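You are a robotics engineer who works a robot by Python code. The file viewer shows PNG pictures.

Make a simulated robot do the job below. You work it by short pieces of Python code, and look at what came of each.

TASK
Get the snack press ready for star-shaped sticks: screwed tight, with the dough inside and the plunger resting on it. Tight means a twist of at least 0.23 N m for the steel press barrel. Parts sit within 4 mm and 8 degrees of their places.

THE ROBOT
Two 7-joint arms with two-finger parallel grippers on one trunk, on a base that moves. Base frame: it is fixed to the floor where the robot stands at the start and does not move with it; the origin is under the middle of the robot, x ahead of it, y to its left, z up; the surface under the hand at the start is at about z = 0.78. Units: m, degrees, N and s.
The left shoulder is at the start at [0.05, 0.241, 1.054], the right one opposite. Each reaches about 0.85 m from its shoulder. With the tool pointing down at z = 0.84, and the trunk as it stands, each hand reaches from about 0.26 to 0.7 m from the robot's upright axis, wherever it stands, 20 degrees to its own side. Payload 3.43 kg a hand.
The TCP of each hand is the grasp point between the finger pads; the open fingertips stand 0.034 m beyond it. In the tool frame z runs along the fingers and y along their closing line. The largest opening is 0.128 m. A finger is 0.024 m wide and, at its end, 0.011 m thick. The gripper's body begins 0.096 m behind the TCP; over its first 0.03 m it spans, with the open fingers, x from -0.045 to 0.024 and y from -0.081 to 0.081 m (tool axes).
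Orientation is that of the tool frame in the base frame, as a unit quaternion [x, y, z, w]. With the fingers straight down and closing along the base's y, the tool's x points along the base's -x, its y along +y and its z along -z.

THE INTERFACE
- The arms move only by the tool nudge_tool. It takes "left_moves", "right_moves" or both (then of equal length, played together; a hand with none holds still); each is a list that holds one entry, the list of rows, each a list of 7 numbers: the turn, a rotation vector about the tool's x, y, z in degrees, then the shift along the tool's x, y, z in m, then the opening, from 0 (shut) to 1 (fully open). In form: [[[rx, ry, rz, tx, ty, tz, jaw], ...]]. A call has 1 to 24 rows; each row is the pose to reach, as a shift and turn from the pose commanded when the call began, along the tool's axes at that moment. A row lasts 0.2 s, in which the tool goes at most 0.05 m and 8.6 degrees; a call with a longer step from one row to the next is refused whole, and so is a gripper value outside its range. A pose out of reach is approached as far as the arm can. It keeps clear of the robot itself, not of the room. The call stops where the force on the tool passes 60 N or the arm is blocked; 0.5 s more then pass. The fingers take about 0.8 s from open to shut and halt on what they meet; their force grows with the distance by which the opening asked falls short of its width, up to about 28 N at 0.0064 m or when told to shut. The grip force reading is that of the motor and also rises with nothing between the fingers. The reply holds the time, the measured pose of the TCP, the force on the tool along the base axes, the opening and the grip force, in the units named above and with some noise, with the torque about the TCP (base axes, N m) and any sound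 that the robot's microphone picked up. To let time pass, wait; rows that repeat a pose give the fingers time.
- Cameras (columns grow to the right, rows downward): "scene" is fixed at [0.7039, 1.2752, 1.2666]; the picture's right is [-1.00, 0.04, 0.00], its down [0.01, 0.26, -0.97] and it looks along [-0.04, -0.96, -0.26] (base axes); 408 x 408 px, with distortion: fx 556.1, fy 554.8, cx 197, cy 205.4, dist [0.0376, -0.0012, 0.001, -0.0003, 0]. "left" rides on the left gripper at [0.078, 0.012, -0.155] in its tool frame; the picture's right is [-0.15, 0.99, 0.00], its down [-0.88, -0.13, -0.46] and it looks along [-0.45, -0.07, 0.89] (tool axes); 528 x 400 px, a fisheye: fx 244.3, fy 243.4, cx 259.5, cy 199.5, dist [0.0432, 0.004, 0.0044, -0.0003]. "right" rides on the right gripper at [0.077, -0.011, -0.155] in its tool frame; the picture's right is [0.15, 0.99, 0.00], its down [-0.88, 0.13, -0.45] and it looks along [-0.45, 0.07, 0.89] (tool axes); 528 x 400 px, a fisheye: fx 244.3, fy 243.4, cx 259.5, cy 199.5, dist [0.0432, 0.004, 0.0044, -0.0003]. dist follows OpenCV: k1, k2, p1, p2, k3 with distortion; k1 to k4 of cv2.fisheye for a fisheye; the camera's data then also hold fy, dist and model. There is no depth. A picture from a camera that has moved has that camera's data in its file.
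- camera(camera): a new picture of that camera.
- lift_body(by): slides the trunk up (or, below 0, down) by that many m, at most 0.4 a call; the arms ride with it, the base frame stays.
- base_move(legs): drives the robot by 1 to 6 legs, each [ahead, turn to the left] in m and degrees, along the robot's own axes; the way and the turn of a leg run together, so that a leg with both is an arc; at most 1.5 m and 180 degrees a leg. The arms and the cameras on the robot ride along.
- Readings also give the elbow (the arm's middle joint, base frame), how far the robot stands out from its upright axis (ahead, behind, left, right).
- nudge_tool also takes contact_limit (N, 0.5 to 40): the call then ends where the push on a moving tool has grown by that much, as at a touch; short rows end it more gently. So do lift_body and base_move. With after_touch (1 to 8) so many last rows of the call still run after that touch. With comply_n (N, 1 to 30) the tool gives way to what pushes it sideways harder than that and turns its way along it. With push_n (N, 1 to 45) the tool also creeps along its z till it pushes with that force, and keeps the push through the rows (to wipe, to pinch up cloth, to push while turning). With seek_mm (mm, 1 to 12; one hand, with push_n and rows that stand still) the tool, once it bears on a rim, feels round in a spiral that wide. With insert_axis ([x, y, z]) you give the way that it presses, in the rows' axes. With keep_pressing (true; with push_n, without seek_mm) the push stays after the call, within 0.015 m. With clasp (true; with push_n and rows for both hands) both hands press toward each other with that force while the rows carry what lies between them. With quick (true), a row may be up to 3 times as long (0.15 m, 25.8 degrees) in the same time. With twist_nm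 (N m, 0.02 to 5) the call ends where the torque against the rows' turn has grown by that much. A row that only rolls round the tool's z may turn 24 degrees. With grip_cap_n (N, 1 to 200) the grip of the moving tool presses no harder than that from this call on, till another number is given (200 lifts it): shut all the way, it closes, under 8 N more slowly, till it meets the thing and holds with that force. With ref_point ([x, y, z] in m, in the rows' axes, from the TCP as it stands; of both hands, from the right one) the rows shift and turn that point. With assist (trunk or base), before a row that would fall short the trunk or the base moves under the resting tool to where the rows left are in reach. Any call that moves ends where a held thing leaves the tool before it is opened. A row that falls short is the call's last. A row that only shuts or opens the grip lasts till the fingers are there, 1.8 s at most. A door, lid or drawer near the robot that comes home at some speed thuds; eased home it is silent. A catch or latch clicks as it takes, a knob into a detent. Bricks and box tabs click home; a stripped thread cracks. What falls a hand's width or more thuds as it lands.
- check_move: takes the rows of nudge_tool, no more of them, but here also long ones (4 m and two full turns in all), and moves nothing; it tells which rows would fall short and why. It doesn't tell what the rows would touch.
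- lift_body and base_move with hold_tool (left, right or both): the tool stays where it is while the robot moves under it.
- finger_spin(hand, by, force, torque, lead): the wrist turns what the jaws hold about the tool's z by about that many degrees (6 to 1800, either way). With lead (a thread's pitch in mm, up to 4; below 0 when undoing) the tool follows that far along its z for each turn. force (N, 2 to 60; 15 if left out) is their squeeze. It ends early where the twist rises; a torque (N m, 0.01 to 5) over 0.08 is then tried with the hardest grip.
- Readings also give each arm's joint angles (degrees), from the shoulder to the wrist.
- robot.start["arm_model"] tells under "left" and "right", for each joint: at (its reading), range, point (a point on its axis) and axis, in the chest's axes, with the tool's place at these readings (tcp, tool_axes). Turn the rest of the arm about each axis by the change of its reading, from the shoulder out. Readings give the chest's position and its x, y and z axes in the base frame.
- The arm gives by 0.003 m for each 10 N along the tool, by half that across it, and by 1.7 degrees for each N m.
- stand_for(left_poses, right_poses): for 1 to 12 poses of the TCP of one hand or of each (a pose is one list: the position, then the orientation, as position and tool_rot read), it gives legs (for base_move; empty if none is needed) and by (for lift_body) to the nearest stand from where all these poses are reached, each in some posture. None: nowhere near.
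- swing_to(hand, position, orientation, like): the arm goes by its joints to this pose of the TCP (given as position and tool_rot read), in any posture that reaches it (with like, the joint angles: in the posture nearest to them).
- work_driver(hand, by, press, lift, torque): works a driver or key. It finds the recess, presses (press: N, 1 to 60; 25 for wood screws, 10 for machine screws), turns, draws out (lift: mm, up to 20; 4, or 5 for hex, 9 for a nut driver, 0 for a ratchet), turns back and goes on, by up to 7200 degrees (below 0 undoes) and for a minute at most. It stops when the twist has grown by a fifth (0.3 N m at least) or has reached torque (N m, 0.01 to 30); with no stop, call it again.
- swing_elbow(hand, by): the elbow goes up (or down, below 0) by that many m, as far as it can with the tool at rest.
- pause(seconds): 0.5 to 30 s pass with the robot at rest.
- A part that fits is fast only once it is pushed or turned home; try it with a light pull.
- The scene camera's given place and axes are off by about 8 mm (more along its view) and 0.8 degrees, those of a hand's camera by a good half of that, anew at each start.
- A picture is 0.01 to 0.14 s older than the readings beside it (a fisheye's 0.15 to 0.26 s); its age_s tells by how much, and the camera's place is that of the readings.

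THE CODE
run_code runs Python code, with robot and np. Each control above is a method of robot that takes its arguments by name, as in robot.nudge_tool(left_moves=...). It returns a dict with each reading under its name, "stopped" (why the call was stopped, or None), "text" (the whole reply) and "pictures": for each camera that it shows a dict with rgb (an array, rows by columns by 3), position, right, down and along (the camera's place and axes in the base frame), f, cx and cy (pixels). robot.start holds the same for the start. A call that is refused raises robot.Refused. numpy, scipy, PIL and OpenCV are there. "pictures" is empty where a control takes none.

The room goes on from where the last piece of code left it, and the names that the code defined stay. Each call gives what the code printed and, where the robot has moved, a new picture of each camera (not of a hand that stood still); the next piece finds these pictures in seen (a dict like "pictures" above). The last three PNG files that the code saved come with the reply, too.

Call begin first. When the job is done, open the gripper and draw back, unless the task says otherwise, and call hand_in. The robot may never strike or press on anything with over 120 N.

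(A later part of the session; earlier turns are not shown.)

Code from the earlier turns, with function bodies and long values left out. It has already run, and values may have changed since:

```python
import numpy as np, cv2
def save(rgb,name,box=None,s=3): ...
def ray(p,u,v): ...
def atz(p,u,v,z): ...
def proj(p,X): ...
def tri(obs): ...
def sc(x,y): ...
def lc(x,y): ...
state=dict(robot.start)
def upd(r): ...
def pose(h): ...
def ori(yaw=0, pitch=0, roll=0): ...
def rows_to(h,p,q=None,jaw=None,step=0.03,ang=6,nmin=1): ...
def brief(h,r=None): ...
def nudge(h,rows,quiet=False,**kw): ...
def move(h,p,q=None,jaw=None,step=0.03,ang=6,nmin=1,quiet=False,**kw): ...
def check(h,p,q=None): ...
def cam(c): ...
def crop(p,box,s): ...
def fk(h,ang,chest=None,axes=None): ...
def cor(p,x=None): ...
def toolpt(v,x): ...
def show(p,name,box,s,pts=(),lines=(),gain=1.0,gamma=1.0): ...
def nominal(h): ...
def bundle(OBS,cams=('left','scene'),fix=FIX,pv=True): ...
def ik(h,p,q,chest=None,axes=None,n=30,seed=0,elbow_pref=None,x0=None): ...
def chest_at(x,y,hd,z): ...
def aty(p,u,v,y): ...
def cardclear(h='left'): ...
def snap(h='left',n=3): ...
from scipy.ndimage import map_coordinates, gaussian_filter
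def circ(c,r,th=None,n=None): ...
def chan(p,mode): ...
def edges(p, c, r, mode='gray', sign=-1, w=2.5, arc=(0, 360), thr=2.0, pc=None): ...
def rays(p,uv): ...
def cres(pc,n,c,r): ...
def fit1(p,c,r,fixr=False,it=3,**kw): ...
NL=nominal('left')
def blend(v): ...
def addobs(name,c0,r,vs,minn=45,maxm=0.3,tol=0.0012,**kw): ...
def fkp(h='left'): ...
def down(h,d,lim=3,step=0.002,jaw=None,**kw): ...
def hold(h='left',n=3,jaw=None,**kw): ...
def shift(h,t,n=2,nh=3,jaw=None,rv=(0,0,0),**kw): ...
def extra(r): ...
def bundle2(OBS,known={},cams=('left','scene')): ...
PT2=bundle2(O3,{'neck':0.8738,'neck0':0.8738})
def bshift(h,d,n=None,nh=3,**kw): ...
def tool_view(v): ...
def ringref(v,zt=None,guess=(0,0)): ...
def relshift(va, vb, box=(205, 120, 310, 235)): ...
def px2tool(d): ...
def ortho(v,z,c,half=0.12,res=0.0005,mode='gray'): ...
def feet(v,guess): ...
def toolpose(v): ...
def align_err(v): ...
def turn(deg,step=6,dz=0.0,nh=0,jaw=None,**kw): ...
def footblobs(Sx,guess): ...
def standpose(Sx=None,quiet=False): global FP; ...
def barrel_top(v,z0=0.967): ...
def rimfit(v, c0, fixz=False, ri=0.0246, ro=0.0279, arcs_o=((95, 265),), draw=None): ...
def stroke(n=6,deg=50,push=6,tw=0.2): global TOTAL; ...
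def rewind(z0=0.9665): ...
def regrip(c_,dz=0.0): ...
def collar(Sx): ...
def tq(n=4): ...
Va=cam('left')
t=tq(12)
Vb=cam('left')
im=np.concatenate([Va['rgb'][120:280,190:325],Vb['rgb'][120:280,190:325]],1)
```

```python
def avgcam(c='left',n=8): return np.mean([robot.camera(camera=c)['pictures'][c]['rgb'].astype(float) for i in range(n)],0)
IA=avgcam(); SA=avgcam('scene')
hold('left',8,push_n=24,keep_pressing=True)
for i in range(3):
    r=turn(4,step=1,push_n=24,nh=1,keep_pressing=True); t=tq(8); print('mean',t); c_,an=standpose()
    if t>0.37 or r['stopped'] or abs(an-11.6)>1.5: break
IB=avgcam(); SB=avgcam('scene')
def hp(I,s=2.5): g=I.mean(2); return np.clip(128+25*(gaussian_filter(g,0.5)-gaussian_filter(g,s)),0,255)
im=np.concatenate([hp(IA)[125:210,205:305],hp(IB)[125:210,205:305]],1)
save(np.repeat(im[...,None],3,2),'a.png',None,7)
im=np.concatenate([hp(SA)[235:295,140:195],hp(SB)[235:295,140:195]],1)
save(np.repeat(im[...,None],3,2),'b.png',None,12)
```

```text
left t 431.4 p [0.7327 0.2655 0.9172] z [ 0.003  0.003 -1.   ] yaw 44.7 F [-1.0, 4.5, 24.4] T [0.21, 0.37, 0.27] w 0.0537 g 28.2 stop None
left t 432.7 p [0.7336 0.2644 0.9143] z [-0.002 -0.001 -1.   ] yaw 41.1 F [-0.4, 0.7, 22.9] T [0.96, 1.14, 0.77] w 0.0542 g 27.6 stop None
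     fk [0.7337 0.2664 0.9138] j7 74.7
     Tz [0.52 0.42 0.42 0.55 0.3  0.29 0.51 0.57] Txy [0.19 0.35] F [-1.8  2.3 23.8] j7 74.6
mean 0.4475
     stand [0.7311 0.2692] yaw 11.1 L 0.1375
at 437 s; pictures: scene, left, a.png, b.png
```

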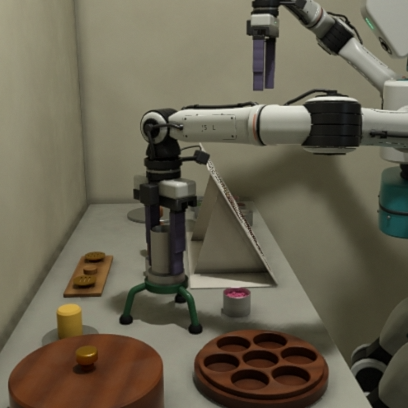

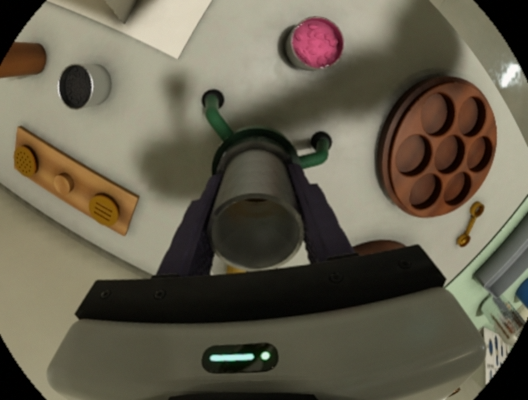

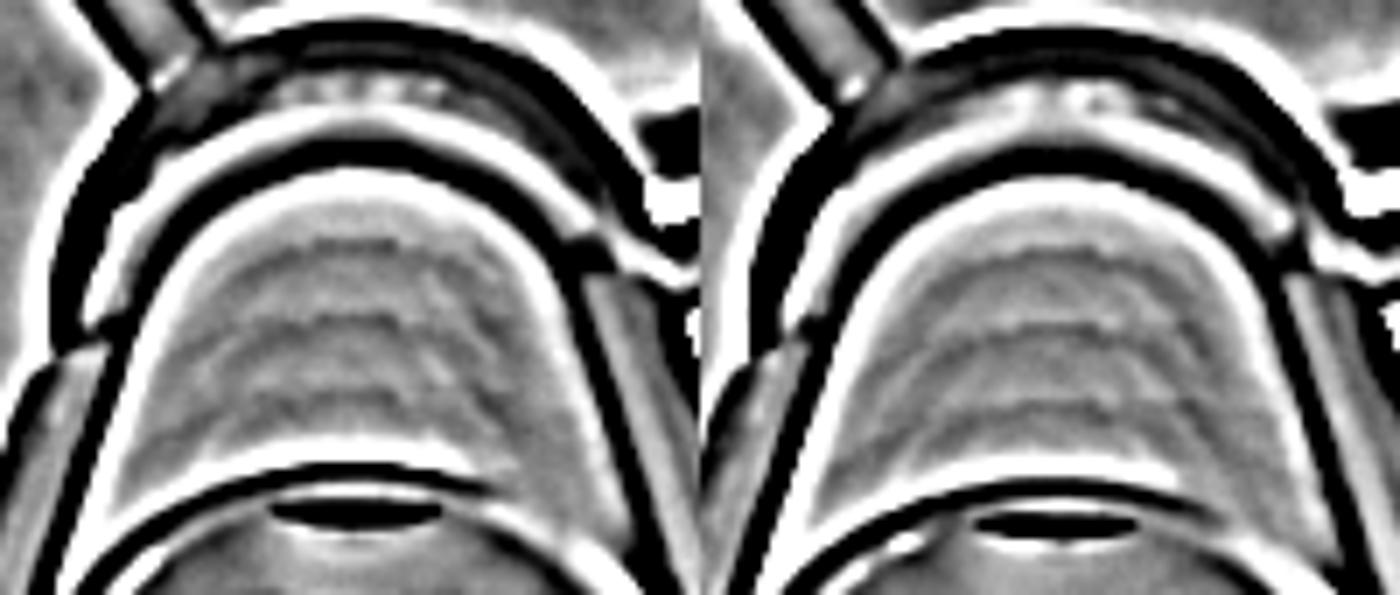

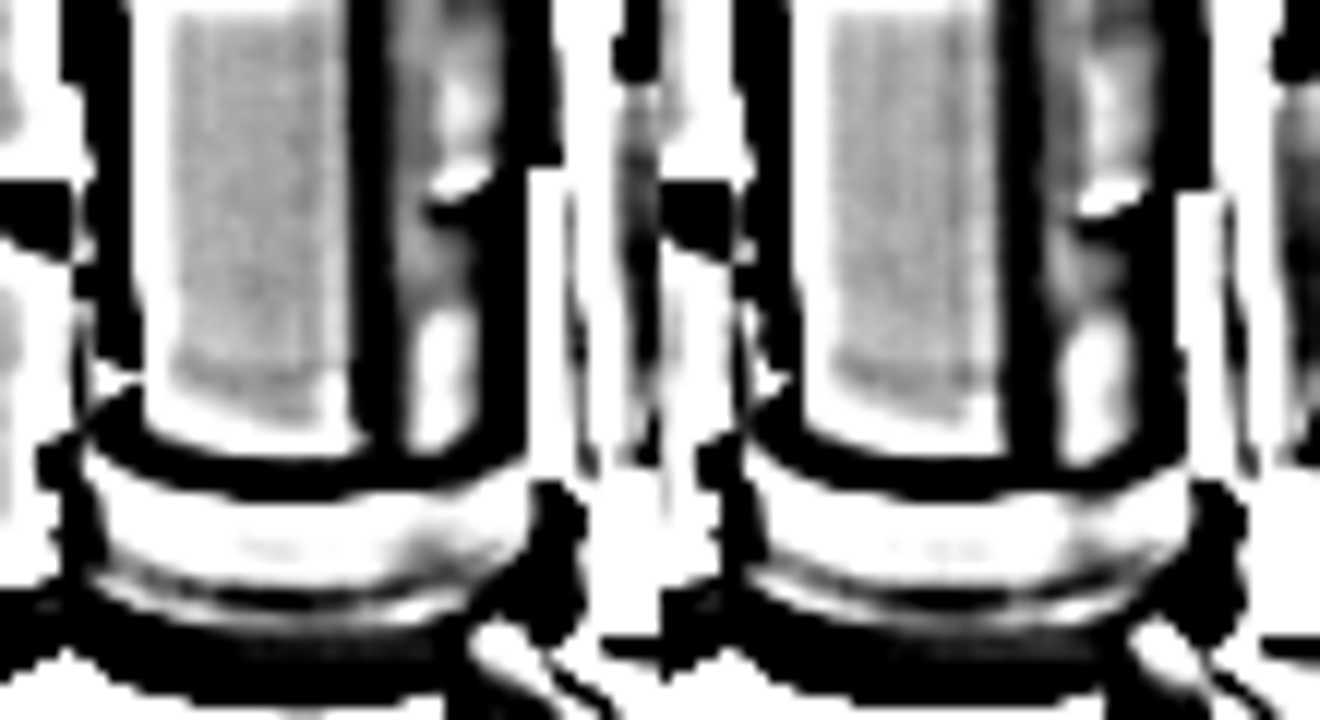

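```python
print(r['text'])
hold('left',14,push_n=2)
hold('left',1,jaw=0.068/0.128); hold('left',2)
shift('left',[0,0,-0.02],n=4,nh=0,jaw=0.085/0.128,contact_limit=6)
p=pose('left')[0]; move('left',[p[0],p[1],1.03],None,step=0.02); cardclear()
S18=snap('scene',n=3); standpose(S18); collar(S18)
move('left',[0.80,0.266,1.03],ori(0),step=0.02); cardclear()
V53=blend(snap(n=2))
c_,r_,e,m=fit1(V53,[0.732,0.2657,0.9615],0.0262,sign='ridge',w=2.5); print(c_,r_,len(e),m)
show(S18,'a.png',(115,195,215,340),7,gamma=0.8)
show(V53,'b.png',(170,40,330,190),7,gamma=0.7)
```

```text
time: 432.7
left_position: [0.7336, 0.2644, 0.9143]
left_tool_rot: [-0.351, 0.936, 0.0, -0.001]
left_wrist_force: [-0.4, 0.7, 22.9]
left_still pressing with: 24
left_torque: [0.96, 1.14, 0.77]
left_grip_width: 0.0542
left_grip_force: 27.6
left_joint angles: [103.5, 60.1, -106.9, 75.0, 97.9, -86.9, 74.7]
left_elbow: [0.4724, 0.4168, 1.1627]
right_position: [0.4855, -0.1885, 1.2241]
right_tool_rot: [0.173, 0.985, 0.002, 0.002]
right_wrist_force: [0.3, -0.2, -0.2]
right_torque: [-0.01, 0.01, 0.01]
right_grip_width: 0.1278
right_grip_force: 0.0
right_joint angles: [130.2, 11.9, -88.8, 63.5, -56.8, 114.4, -120.5]
right_elbow: [0.2721, -0.3472, 1.3266]
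left joints allow a turn about the tool's z of: [240.0, -100.0]
trunk travel left (down, up): [-0.299, 0.102]
robot x, y, heading: [0.0991, 0.0145, -19.9]
stands out: [0.58, 0.28, 0.562, 0.35]
chest position: [0.0965, 0.0181, 1.1285]
chest axes: [[0.9402, -0.3407, 0.0021], [0.3407, 0.9402, 0.0015], [-0.0025, -0.0007, 1.0]]
left t 439.8 p [0.7336 0.2645 0.9144] z [ 0.  0. -1.] yaw 40.9 F [-0.7, -3.8, 2.3] T [0.17, 0.03, 0.58] w 0.0542 g 27.2 stop None
left t 440.8 p [0.7336 0.2647 0.9144] z [ 0.  0. -1.] yaw 41.0 F [-0.4, -0.4, -0.2] T [0.01, -0.01, 0.03] w 0.0682 g 0.0 stop None
left t 441.3 p [0.7336 0.2644 0.9144] z [ 0.  0. -1.] yaw 41.0 F [-0.1, 0.2, -0.2] T [-0.02, -0.01, -0.02] w 0.0682 g 0.0 stop None
left t 442.6 p [0.7314 0.2661 0.9319] z [ 0.001 -0.002 -1.   ] yaw 40.1 F [-0.1, -0.2, 1.0] T [0.03, 0.02, -0.01] w 0.0854 g 0.1 stop None
left t 444.1 p [0.7322 0.2638 1.0311] z [ 0.001 -0.002 -1.   ] yaw 40.1 F [0.1, -0.4, 0.4] T [0.02, 0.04, -0.02] w 0.0854 g 0.0 stop None
card: upper 0.351 fore 0.268 hand 0.16 elbow [0.4768, 0.4, 1.2021] j [113.7, 56.7, -102.0, 69.2, 99.3, -102.0, 72.1] chest z 1.1305
     stand [0.7311 0.2696] yaw 10.9 L 0.1379
     collar top 276.20 bottom 283.35 ring bottom 293.60  gap(mm) 21.0
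left t 448.0 p [0.7981 0.266  1.0303] z [-0.002  0.    -1.   ] yaw -0.0 F [-0.7, -0.7, -0.3] T [0.05, -0.03, 0.01] w 0.0854 g 0.0 stop None
card: upper 0.286 fore 0.254 hand 0.206 elbow [0.5121, 0.331, 1.2007] j [107.9, 42.2, -98.9, 39.3, 96.1, -102.3, 16.6] chest z 1.1305
[0.7311 0.2644 0.9615] 0.025971566336602536 66 0.19147969853739594
at 449 s; pictures: scene, left, a.png, b.png
```

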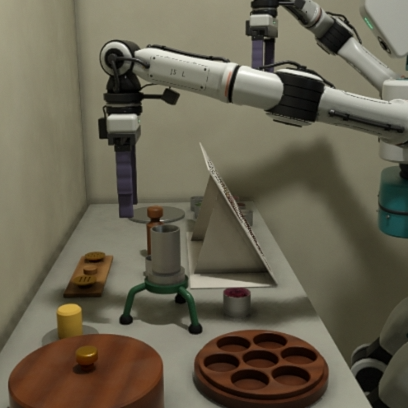

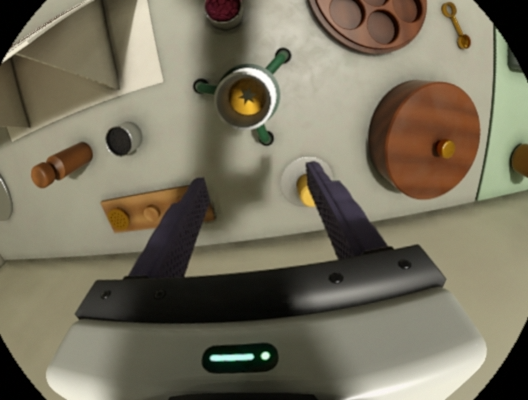

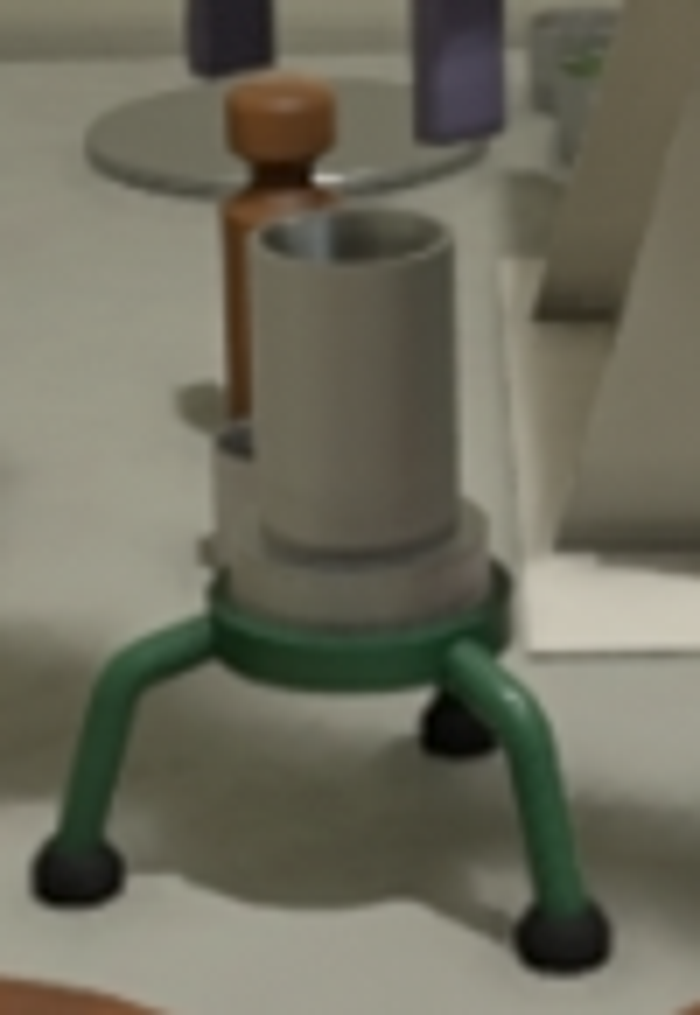

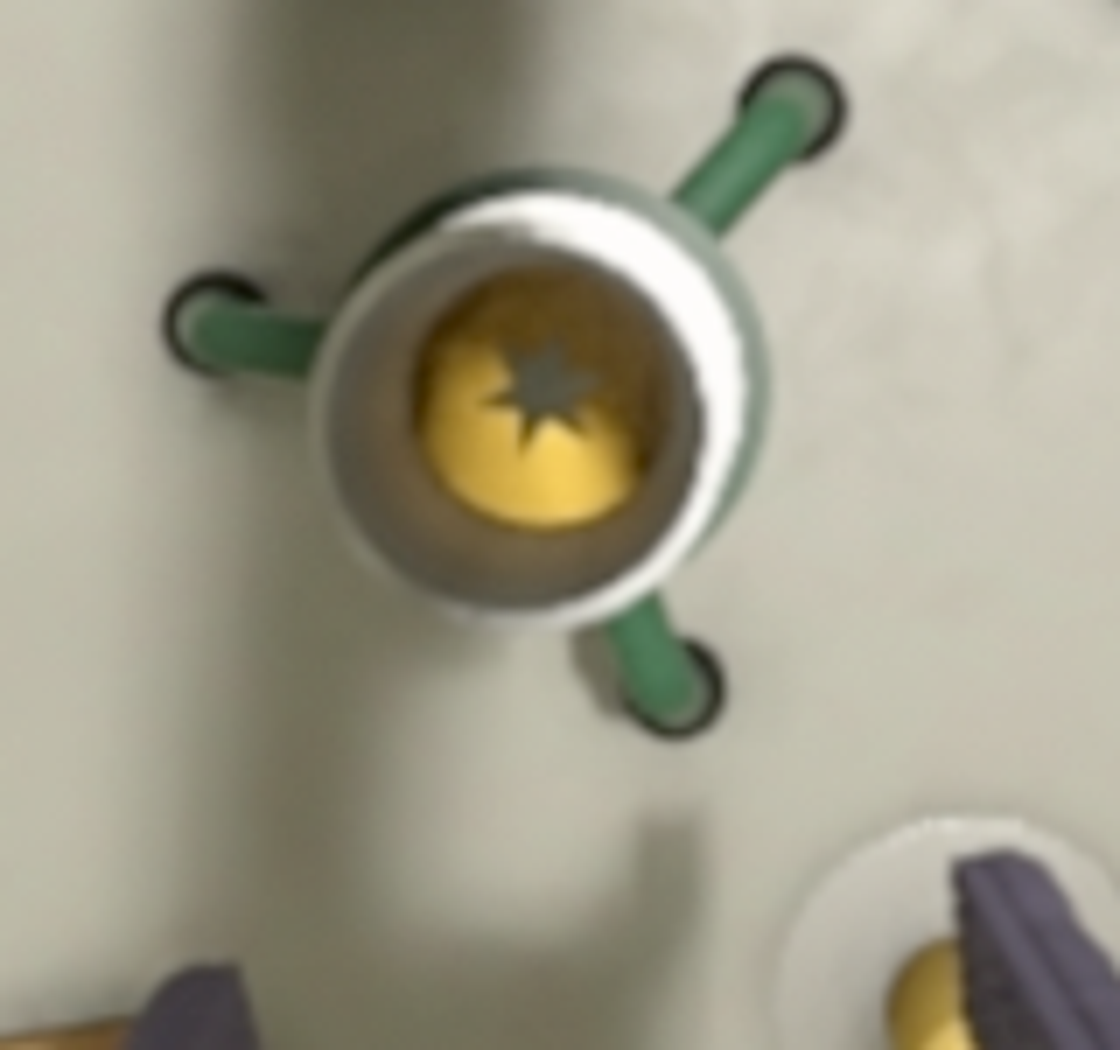

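```python
move('left',[0.66,0.37,1.05],ori(0)); cardclear()
r=upd(robot.base_move(legs=[[0.175,0]],contact_limit=8)); print(r['stopped'],state['robot x, y, heading']); extra(r); brief('left'); cardclear()
CH=np.array(state['chest position']);AX=np.array(state['chest axes'])
DG=PT2['dough'].copy()
check('left',[0.901,0.3425,0.86],ori(0))
move('left',[0.901,0.3425,1.0],ori(0),jaw=0.07/0.128); cardclear()
V54=blend(snap(n=2))
move('left',[0.901,0.3425,0.92],ori(0)); cardclear()
V55=blend(snap(n=2))
show(V54,'a.png',(200,90,310,200),8); show(V55,'b.png',(200,100,310,210),8)
```

```text
left t 450.7 p [0.6611 0.3711 1.049 ] z [ 0.    -0.004 -1.   ] yaw -0.0 F [0.7, 0.6, 0.1] T [0.03, -0.01, -0.01] w 0.0854 g 0.1 stop None
card: upper 0.403 fore 0.34 hand 0.24 elbow [0.4058, 0.482, 1.1757] j [119.0, 76.6, -96.7, 83.3, 94.4, -112.0, 27.1] chest z 1.1299
None [0.2625, -0.0404, -20.1]
left t 454.7 p [0.8235 0.313  1.0484] z [-0.002 -0.004 -1.   ] yaw 0.1 F [-0.6, 0.2, -0.9] T [0.01, 0.03, 0.02] w 0.0854 g 0.1 stop None
card: upper 0.25 fore 0.303 hand 0.256 elbow [0.5704, 0.4222, 1.1708] j [119.0, 76.5, -96.7, 83.1, 94.4, -112.2, 27.1] chest z 1.1288
every row is in reach
left t 455.9 p [0.9001 0.3405 1.0019] z [-0.004  0.002 -1.   ] yaw -0.1 F [0.2, 0.8, -0.7] T [0.06, -0.04, -0.02] w 0.0703 g 0.0 stop None
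card: upper 0.23 fore 0.283 hand 0.332 elbow [0.61, 0.3847, 1.1714] j [109.7, 66.4, -98.7, 59.2, 91.8, -102.4, 12.2] chest z 1.1288
left t 457.9 p [0.903  0.3438 0.9187] z [-0.002  0.004 -1.   ] yaw -0.0 F [0.8, -1.1, -0.1] T [0.03, 0.02, 0.0] w 0.0703 g 0.1 stop None
card: upper 0.229 fore 0.274 hand 0.336 elbow [0.6074, 0.392, 1.1527] j [99.4, 69.1, -99.9, 62.7, 93.3, -90.7, 13.2] chest z 1.1338
at 459 s; pictures: scene, right, left, a.png, b.png
```

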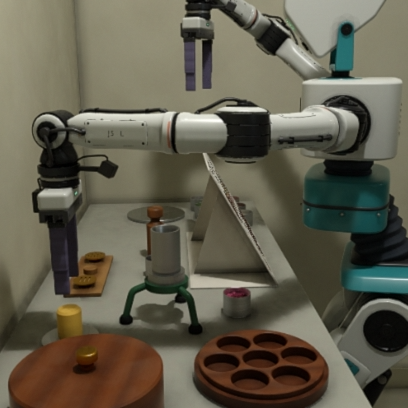

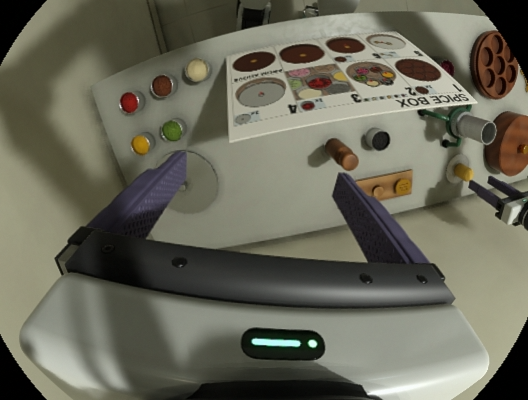

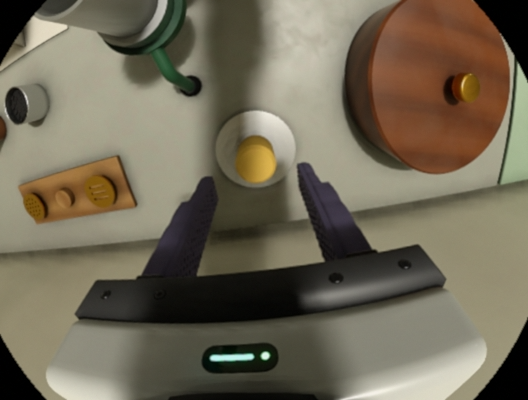

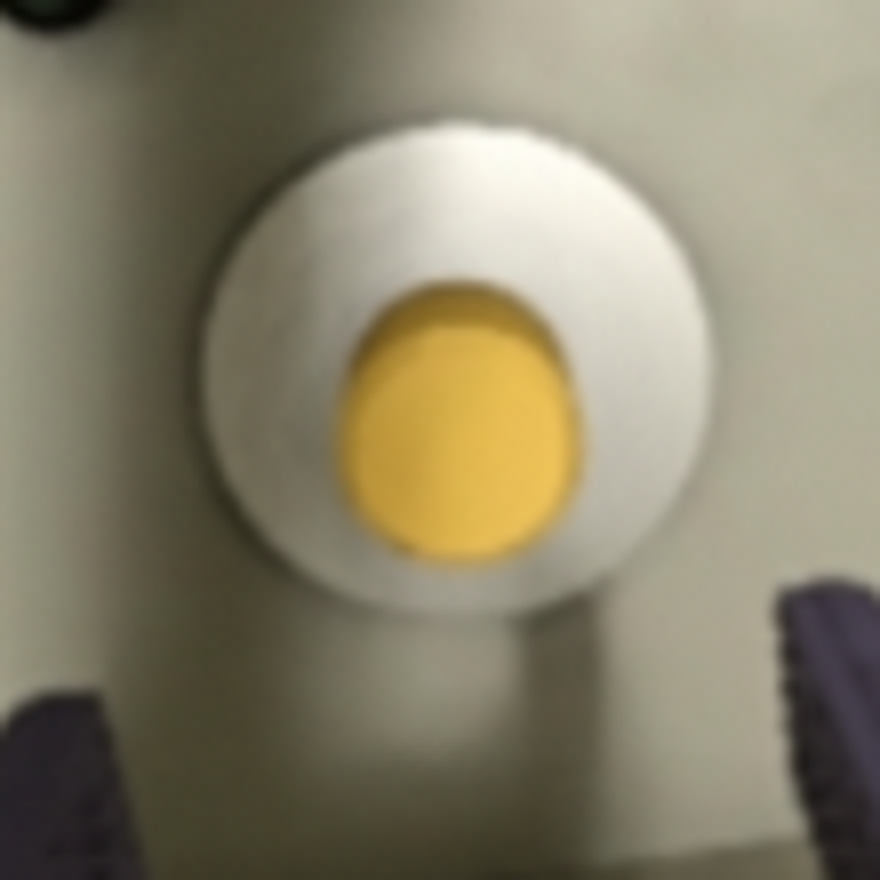

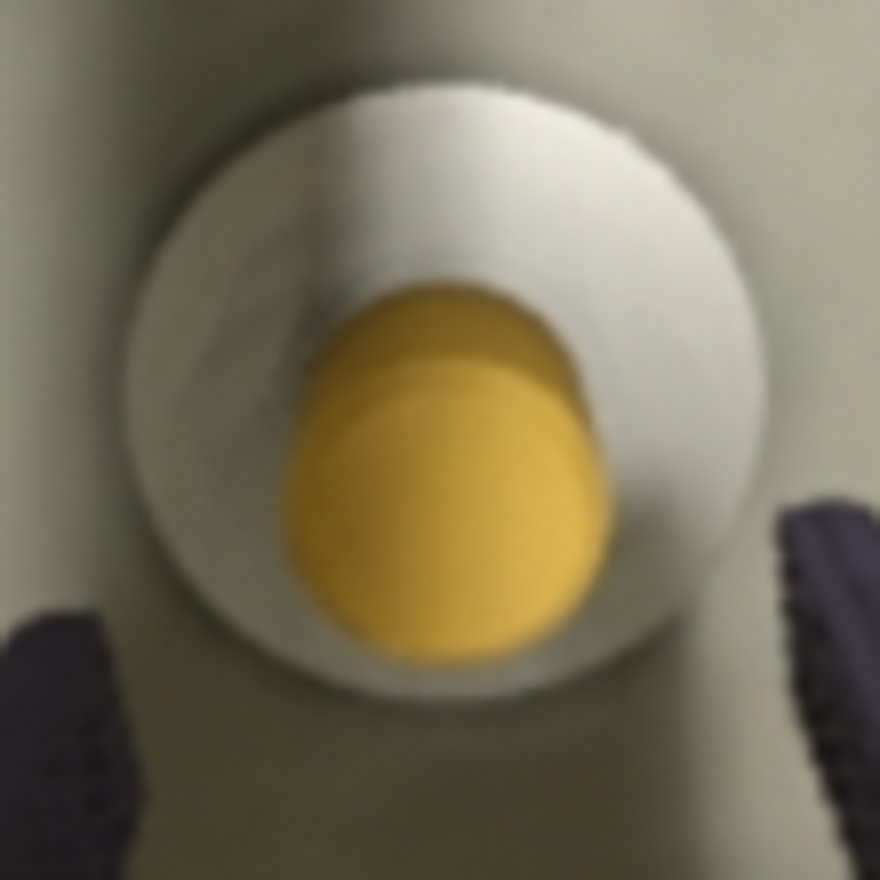

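```python
for v in (V54,V55):
    c_,r_,e,m=fit1(v,[0.901,0.3425,0.834],0.0205,mode='yel',w=3,arc=(-100,100)); print('top',c_,r_,len(e),m)
    c2,r2,e2,m2=fit1(v,[0.901,0.3425,0.787],r_,fixr=True,mode='yel',w=3,arc=(110,250)); print('bottom',c2,r2,len(e2),m2)
print(proj(cor(S18),[[0.901,0.3425,0.838],[0.901,0.3425,0.785]]))
show(S18,'a.png',(45,290,100,350),14,pts=[(u,'red') for u in proj(cor(S18),[[0.901,0.3425,0.838],[0.901,0.3425,0.785]])])
move('left',[c_[0],c_[1],0.885],ori(0),step=0.01,contact_limit=4)
V56=blend(snap(n=2))
ct,rt,e,m=fit1(tool_view(V56),[0,0,toolpose(V56)[0][2]-0.834],r_,mode='yel',w=3,arc=(80,280)); print(ct,rt,len(e),m)
shift('left',[ct[0],ct[1],toolpose(V56)[0][2]-0.856],n=6,nh=2,contact_limit=3)
V57=blend(snap(n=2))
ct,rt,e,m=fit1(tool_view(V57),[0,0,toolpose(V57)[0][2]-0.834],r_,mode='yel',w=3,arc=(80,280)); print(ct,rt,len(e),m)
show(V57,'b.png',(195,120,315,240),8,lines=[(e,'red')])
```

```text
top [0.9037 0.3425 0.834 ] 0.02085972609165539 40 0.010788089488325894
bottom [0.9043 0.3425 0.787 ] 0.02085972609165539 26 0.1664722312658684
top [0.9044 0.3421 0.834 ] 0.021420342208611477 40 0.05904281375929653
bottom [0.9052 0.3416 0.787 ] 0.021420342208611477 28 0.12459122707178007
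[[ 69.1954 308.6966]
 [ 70.9879 336.142 ]]
left t 460.6 p [0.9038 0.3424 0.8836] z [-0.002 -0.006 -1.   ] yaw 0.0 F [-0.5, 0.9, -0.4] T [0.01, 0.0, -0.05] w 0.0703 g 0.1 stop None
[0.0001 0.0009 0.0501] 0.021461102983119987 40 0.09448188845423942
left t 463.4 p [0.9032 0.3427 0.8564] z [-0.002 -0.006 -1.   ] yaw 0.0 F [0.1, -0.4, -0.4] T [0.0, 0.0, 0.03] w 0.0703 g 0.1 stop None
[-0.001   0.      0.0225] 0.02159602007536705 33 0.12154727216676098
at 464 s; pictures: scene, left, a.png, b.png
```

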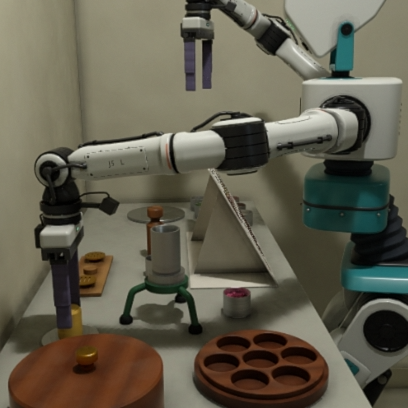

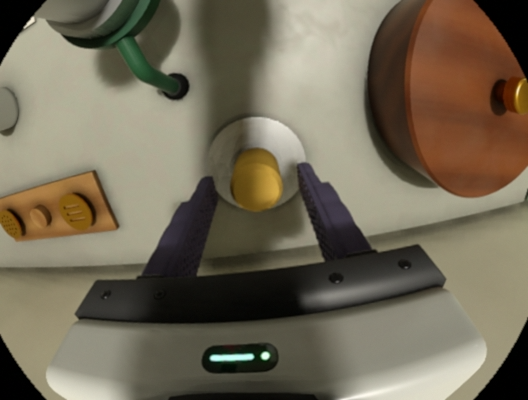

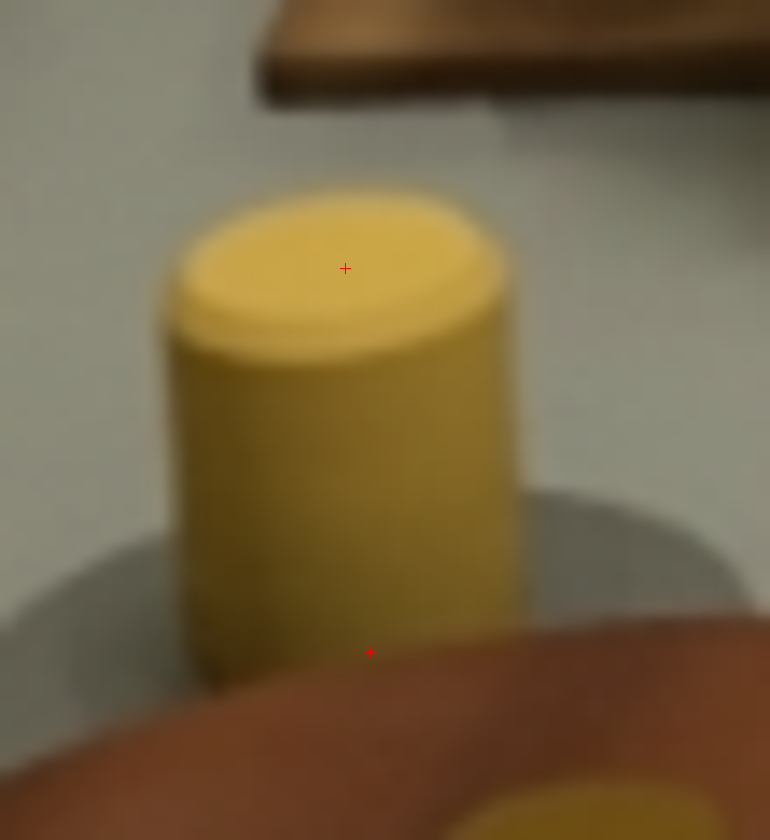

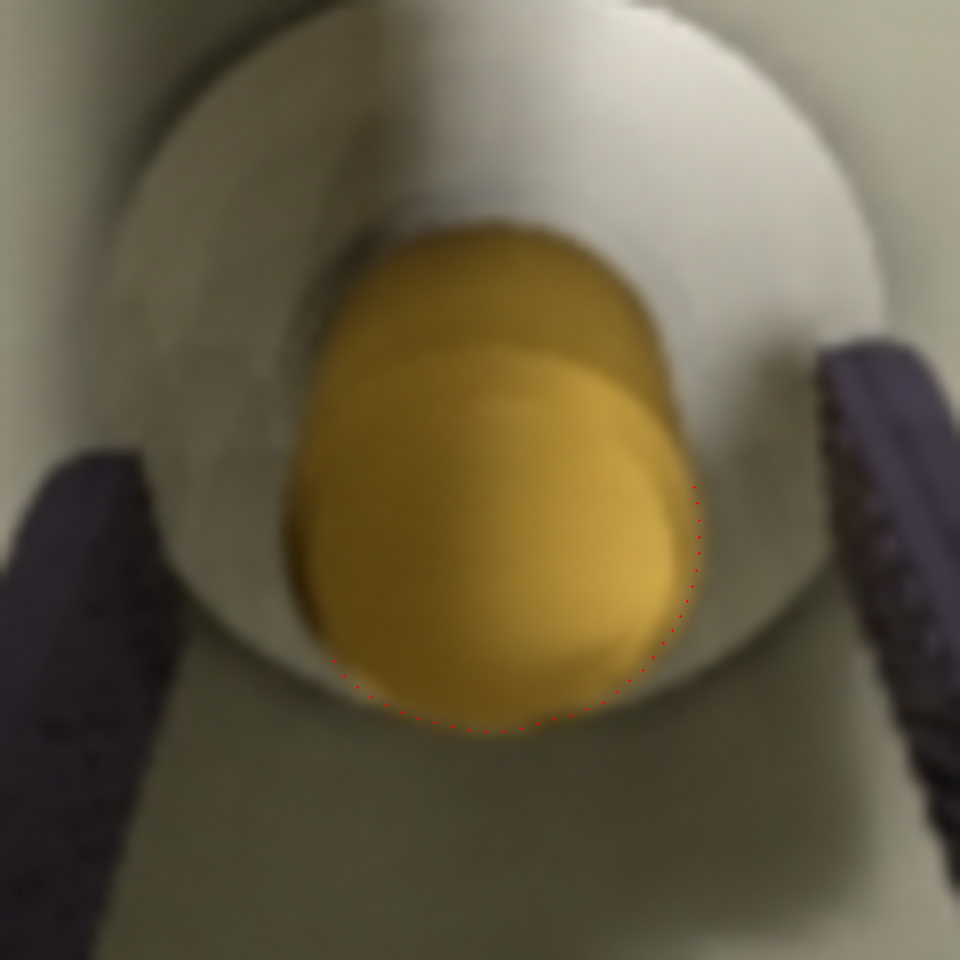

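```python
hold('left',1,jaw=0.052/0.128); hold('left',1,jaw=0.0,grip_cap_n=6); hold('left',4)
V58=blend(snap(n=1)); pD,QD=toolpose(V58)
shift('left',[0,0,-0.04],n=8,nh=3)
V59=blend(snap(n=2)); S19=snap('scene',n=2)
def doughfit(v,zt,zb):
    tv=tool_view(v)
    ct,rt,e,m=fit1(tv,[0,0,zt],0.0215,fixr=True,mode='yel',w=3,arc=(115,245))
    cb,rb,e2,m2=fit1(tv,[0,0,zb],0.0215,fixr=True,mode='yel',w=3,arc=(-65,65))
    print('     dough top',ct,len(e),round(m,2),'bottom',cb,len(e2),round(m2,2)); return ct,cb,np.r_[e,e2]
zt=pD[2]-0.834; zb=pD[2]-0.787
for v in (V57,V58,V59): ct,cb,e=doughfit(v,zt,zb)
show(V59,'b.png',(195,120,315,240),8,lines=[(e,'red')])
show(S19,'a.png',(35,250,115,350),9)
```

```text
left t 465.2 p [0.903  0.3426 0.8564] z [ 0.004 -0.006 -1.   ] yaw -0.0 F [0.6, 0.4, -0.7] T [-0.03, -0.03, 0.01] w 0.0524 g 0.1 stop None
left t 466.8 p [0.903  0.3426 0.8563] z [ 0.004 -0.006 -1.   ] yaw -0.0 F [0.2, 0.3, -0.9] T [0.0, 0.0, 0.0] w 0.0419 g 7.6 stop None
left t 467.7 p [0.903  0.3426 0.8563] z [ 0.004 -0.006 -1.   ] yaw -0.0 F [0.1, 0.7, -0.2] T [-0.01, -0.02, -0.01] w 0.042 g 7.8 stop None
left t 470.5 p [0.9025 0.3422 0.8961] z [ 0.004 -0.006 -1.   ] yaw -0.0 F [-0.3, 0.0, -0.9] T [-0.03, 0.02, 0.01] w 0.042 g 7.2 stop None
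     dough top [-0.001  -0.      0.0222] 26 0.09 bottom [-0.0011  0.0002  0.0692] 26 0.09
     dough top [-0.0014 -0.0002  0.0222] 21 0.1 bottom [-0.001   0.0001  0.0692] 26 0.1
     dough top [-0.0015 -0.0002  0.0222] 22 0.1 bottom [-0.0007  0.0001  0.0692] 26 0.05
at 473 s; pictures: scene, left, b.png, a.png
```

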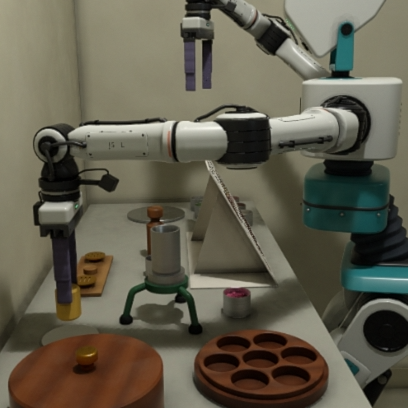

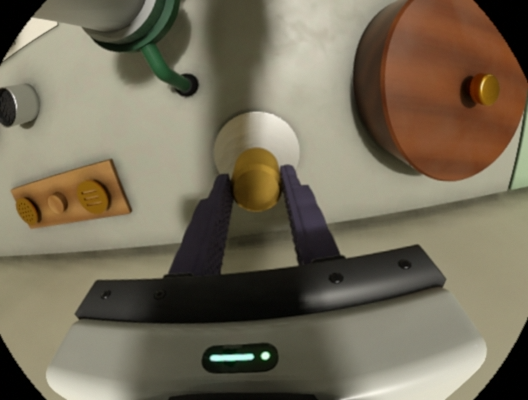

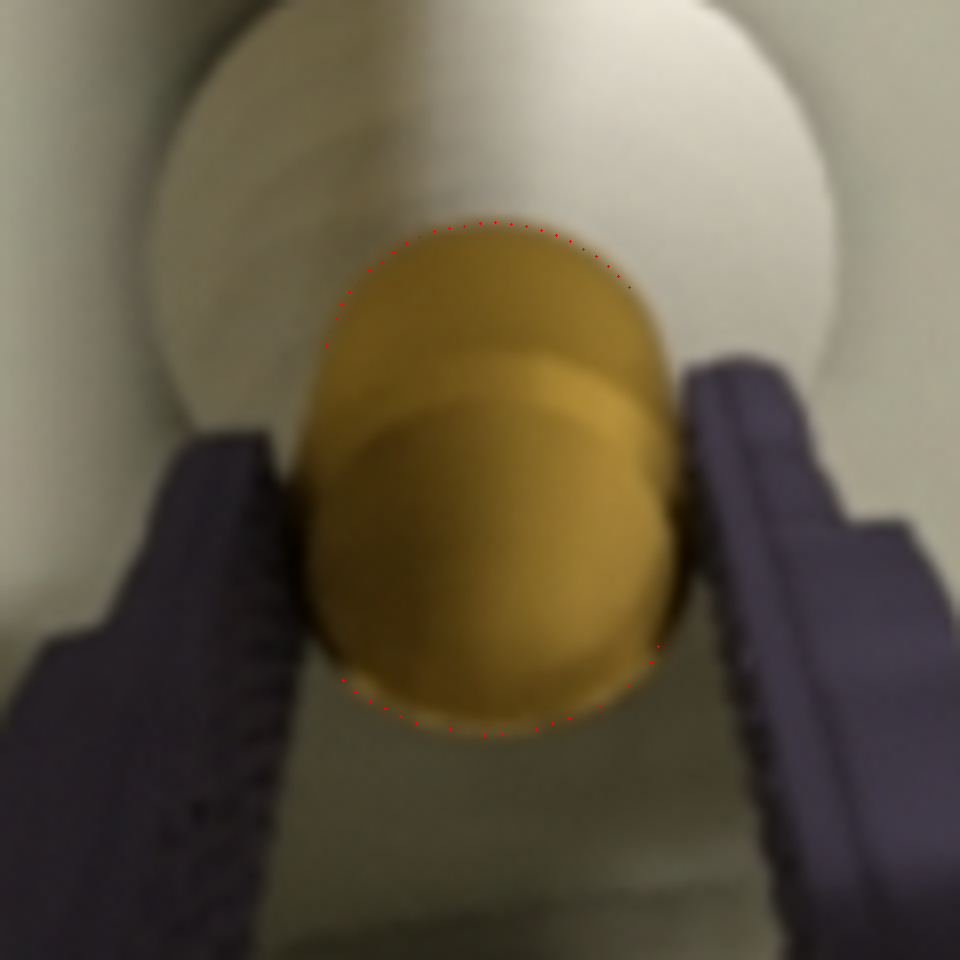

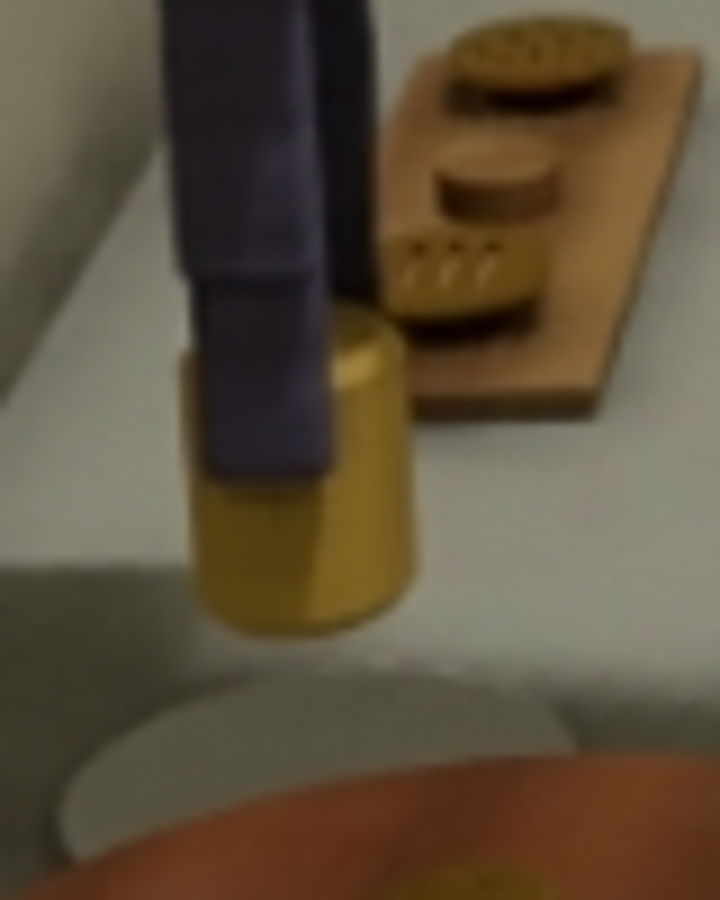

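```python
move('left',[0.89,0.335,1.06],ori(0),step=0.02); cardclear()
move('left',[0.785,0.266,1.06],ori(0),step=0.015); cardclear()
V60=blend(snap(n=2))
BM=np.array([0.732,0.2655,0.9615])
c_,r_,e,m=fit1(V60,BM,0.0262,sign='ridge',w=2.5); print(c_,r_,len(e),m)
c2,r2,e2,m2=fit1(V60,BM,0.0246,sign=1,w=2.5); print(c2,r2,len(e2),m2)
doughfit(V60,zt,zb); standpose()
show(V60,'a.png',(190,70,320,230),7,gamma=0.7,lines=[(e2,'red')])
```

```text
left t 474.7 p [0.8918 0.3378 1.0611] z [-0.004  0.    -1.   ] yaw -0.0 F [0.2, 0.3, -0.7] T [0.01, 0.0, 0.02] w 0.042 g 7.3 stop None
card: upper 0.231 fore 0.289 hand 0.324 elbow [0.6103, 0.3736, 1.1952] j [118.5, 63.6, -100.4, 56.5, 91.9, -109.8, 12.0] chest z 1.1253
left t 476.8 p [0.783  0.2652 1.0601] z [-0.     0.004 -1.   ] yaw 0.1 F [1.0, 0.3, -0.7] T [0.0, 0.01, 0.0] w 0.042 g 7.6 stop None
card: upper 0.249 fore 0.286 hand 0.195 elbow [0.5645, 0.424, 1.1671] j [120.6, 77.3, -94.5, 95.5, 99.5, -114.7, 40.0] chest z 1.1253
[0.7308 0.2645 0.9615] 0.026017179444654988 57 0.10211922284862965
[0.7307 0.2645 0.9615] 0.024496712681910376 61 0.10252739241673609
     dough top [-0.001   0.      0.0222] 21 0.1 bottom [-0.0004  0.0003  0.0692] 25 0.09
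     stand [0.7305 0.2703] yaw 9.8 L 0.1378
at 478 s; pictures: scene, left, a.png
```

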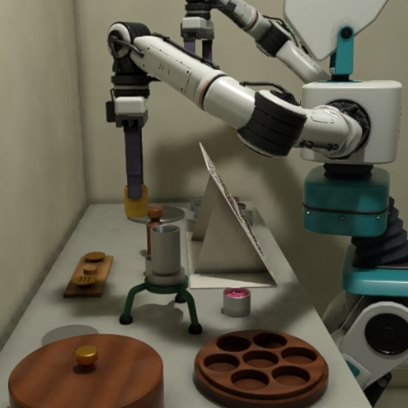

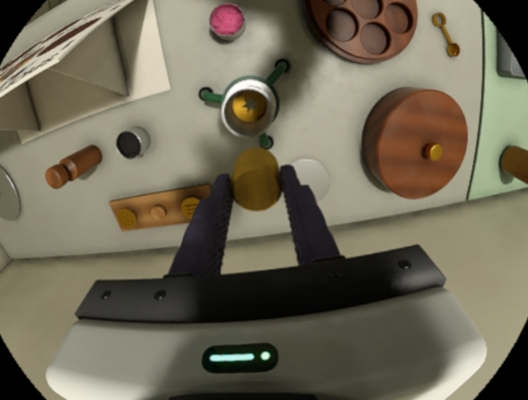

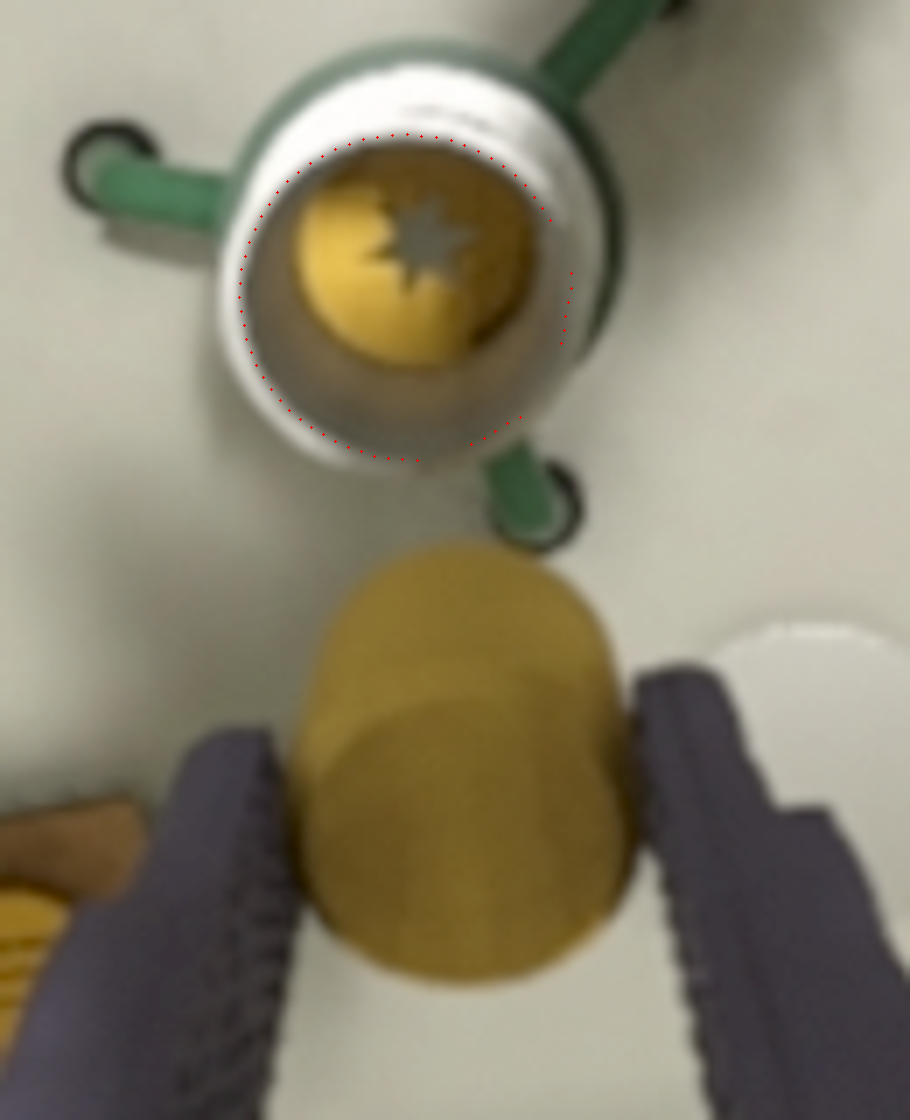

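```python
BM=np.array([0.7312,0.2648,0.9615])
move('left',[0.7305,0.2648,1.055],ori(0),step=0.012)
move('left',[0.7305,0.2648,1.042],ori(0),step=0.004,contact_limit=2.5); cardclear()
V61=blend(snap(n=2)); S20=snap('scene',n=2); standpose(S20)
ct,cb,e=doughfit(V61,zt,zb)
zm=toolpose(V61)[0][2]-0.9615
c2,r2,e2,m2=fit1(tool_view(V61),[0,0,zm],0.0245,fixr=True,sign=1,w=2.5,arc=(-70,70)); print(c2,r2,len(e2),m2)
print(toolpose(V61)[1].inv().apply(BM-toolpose(V61)[0]))
pc=cor(NL)
show(V61,'a.png',(200,110,310,230),9,gamma=0.7,lines=[(proj(pc,circ([cb[0],cb[1],zm],0.0245)),'red'),(proj(pc,circ([cb[0],cb[1],zm],0.0277)),'cyan')])
show(S20,'b.png',(130,170,200,270),10,gamma=0.8)
```

```text
left t 479.2 p [0.7297 0.264  1.0542] z [ 0.008  0.002 -1.   ] yaw 0.0 F [-0.6, 1.0, -0.7] T [-0.03, 0.02, 0.0] w 0.042 g 7.1 stop None
left t 480.3 p [0.7305 0.2651 1.0419] z [-0.004 -0.006 -1.   ] yaw 0.0 F [0.3, 0.8, -1.0] T [0.01, 0.01, 0.01] w 0.042 g 7.5 stop None
card: upper 0.26 fore 0.274 hand 0.16 elbow [0.5286, 0.4489, 1.1527] j [123.6, 86.4, -97.3, 109.9, 102.0, -113.7, 45.9] chest z 1.134
     stand [0.731  0.2691] yaw 10.7 L 0.1381
     dough top [-0.0011  0.0002  0.0222] 21 0.1 bottom [0.0001 0.0004 0.0692] 24 0.11
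[-0.001   0.0002  0.0807] 0.0245 20 0.10878830384068727
[-0.0006 -0.      0.0807]
at 482 s; pictures: scene, left, a.png, b.png
```

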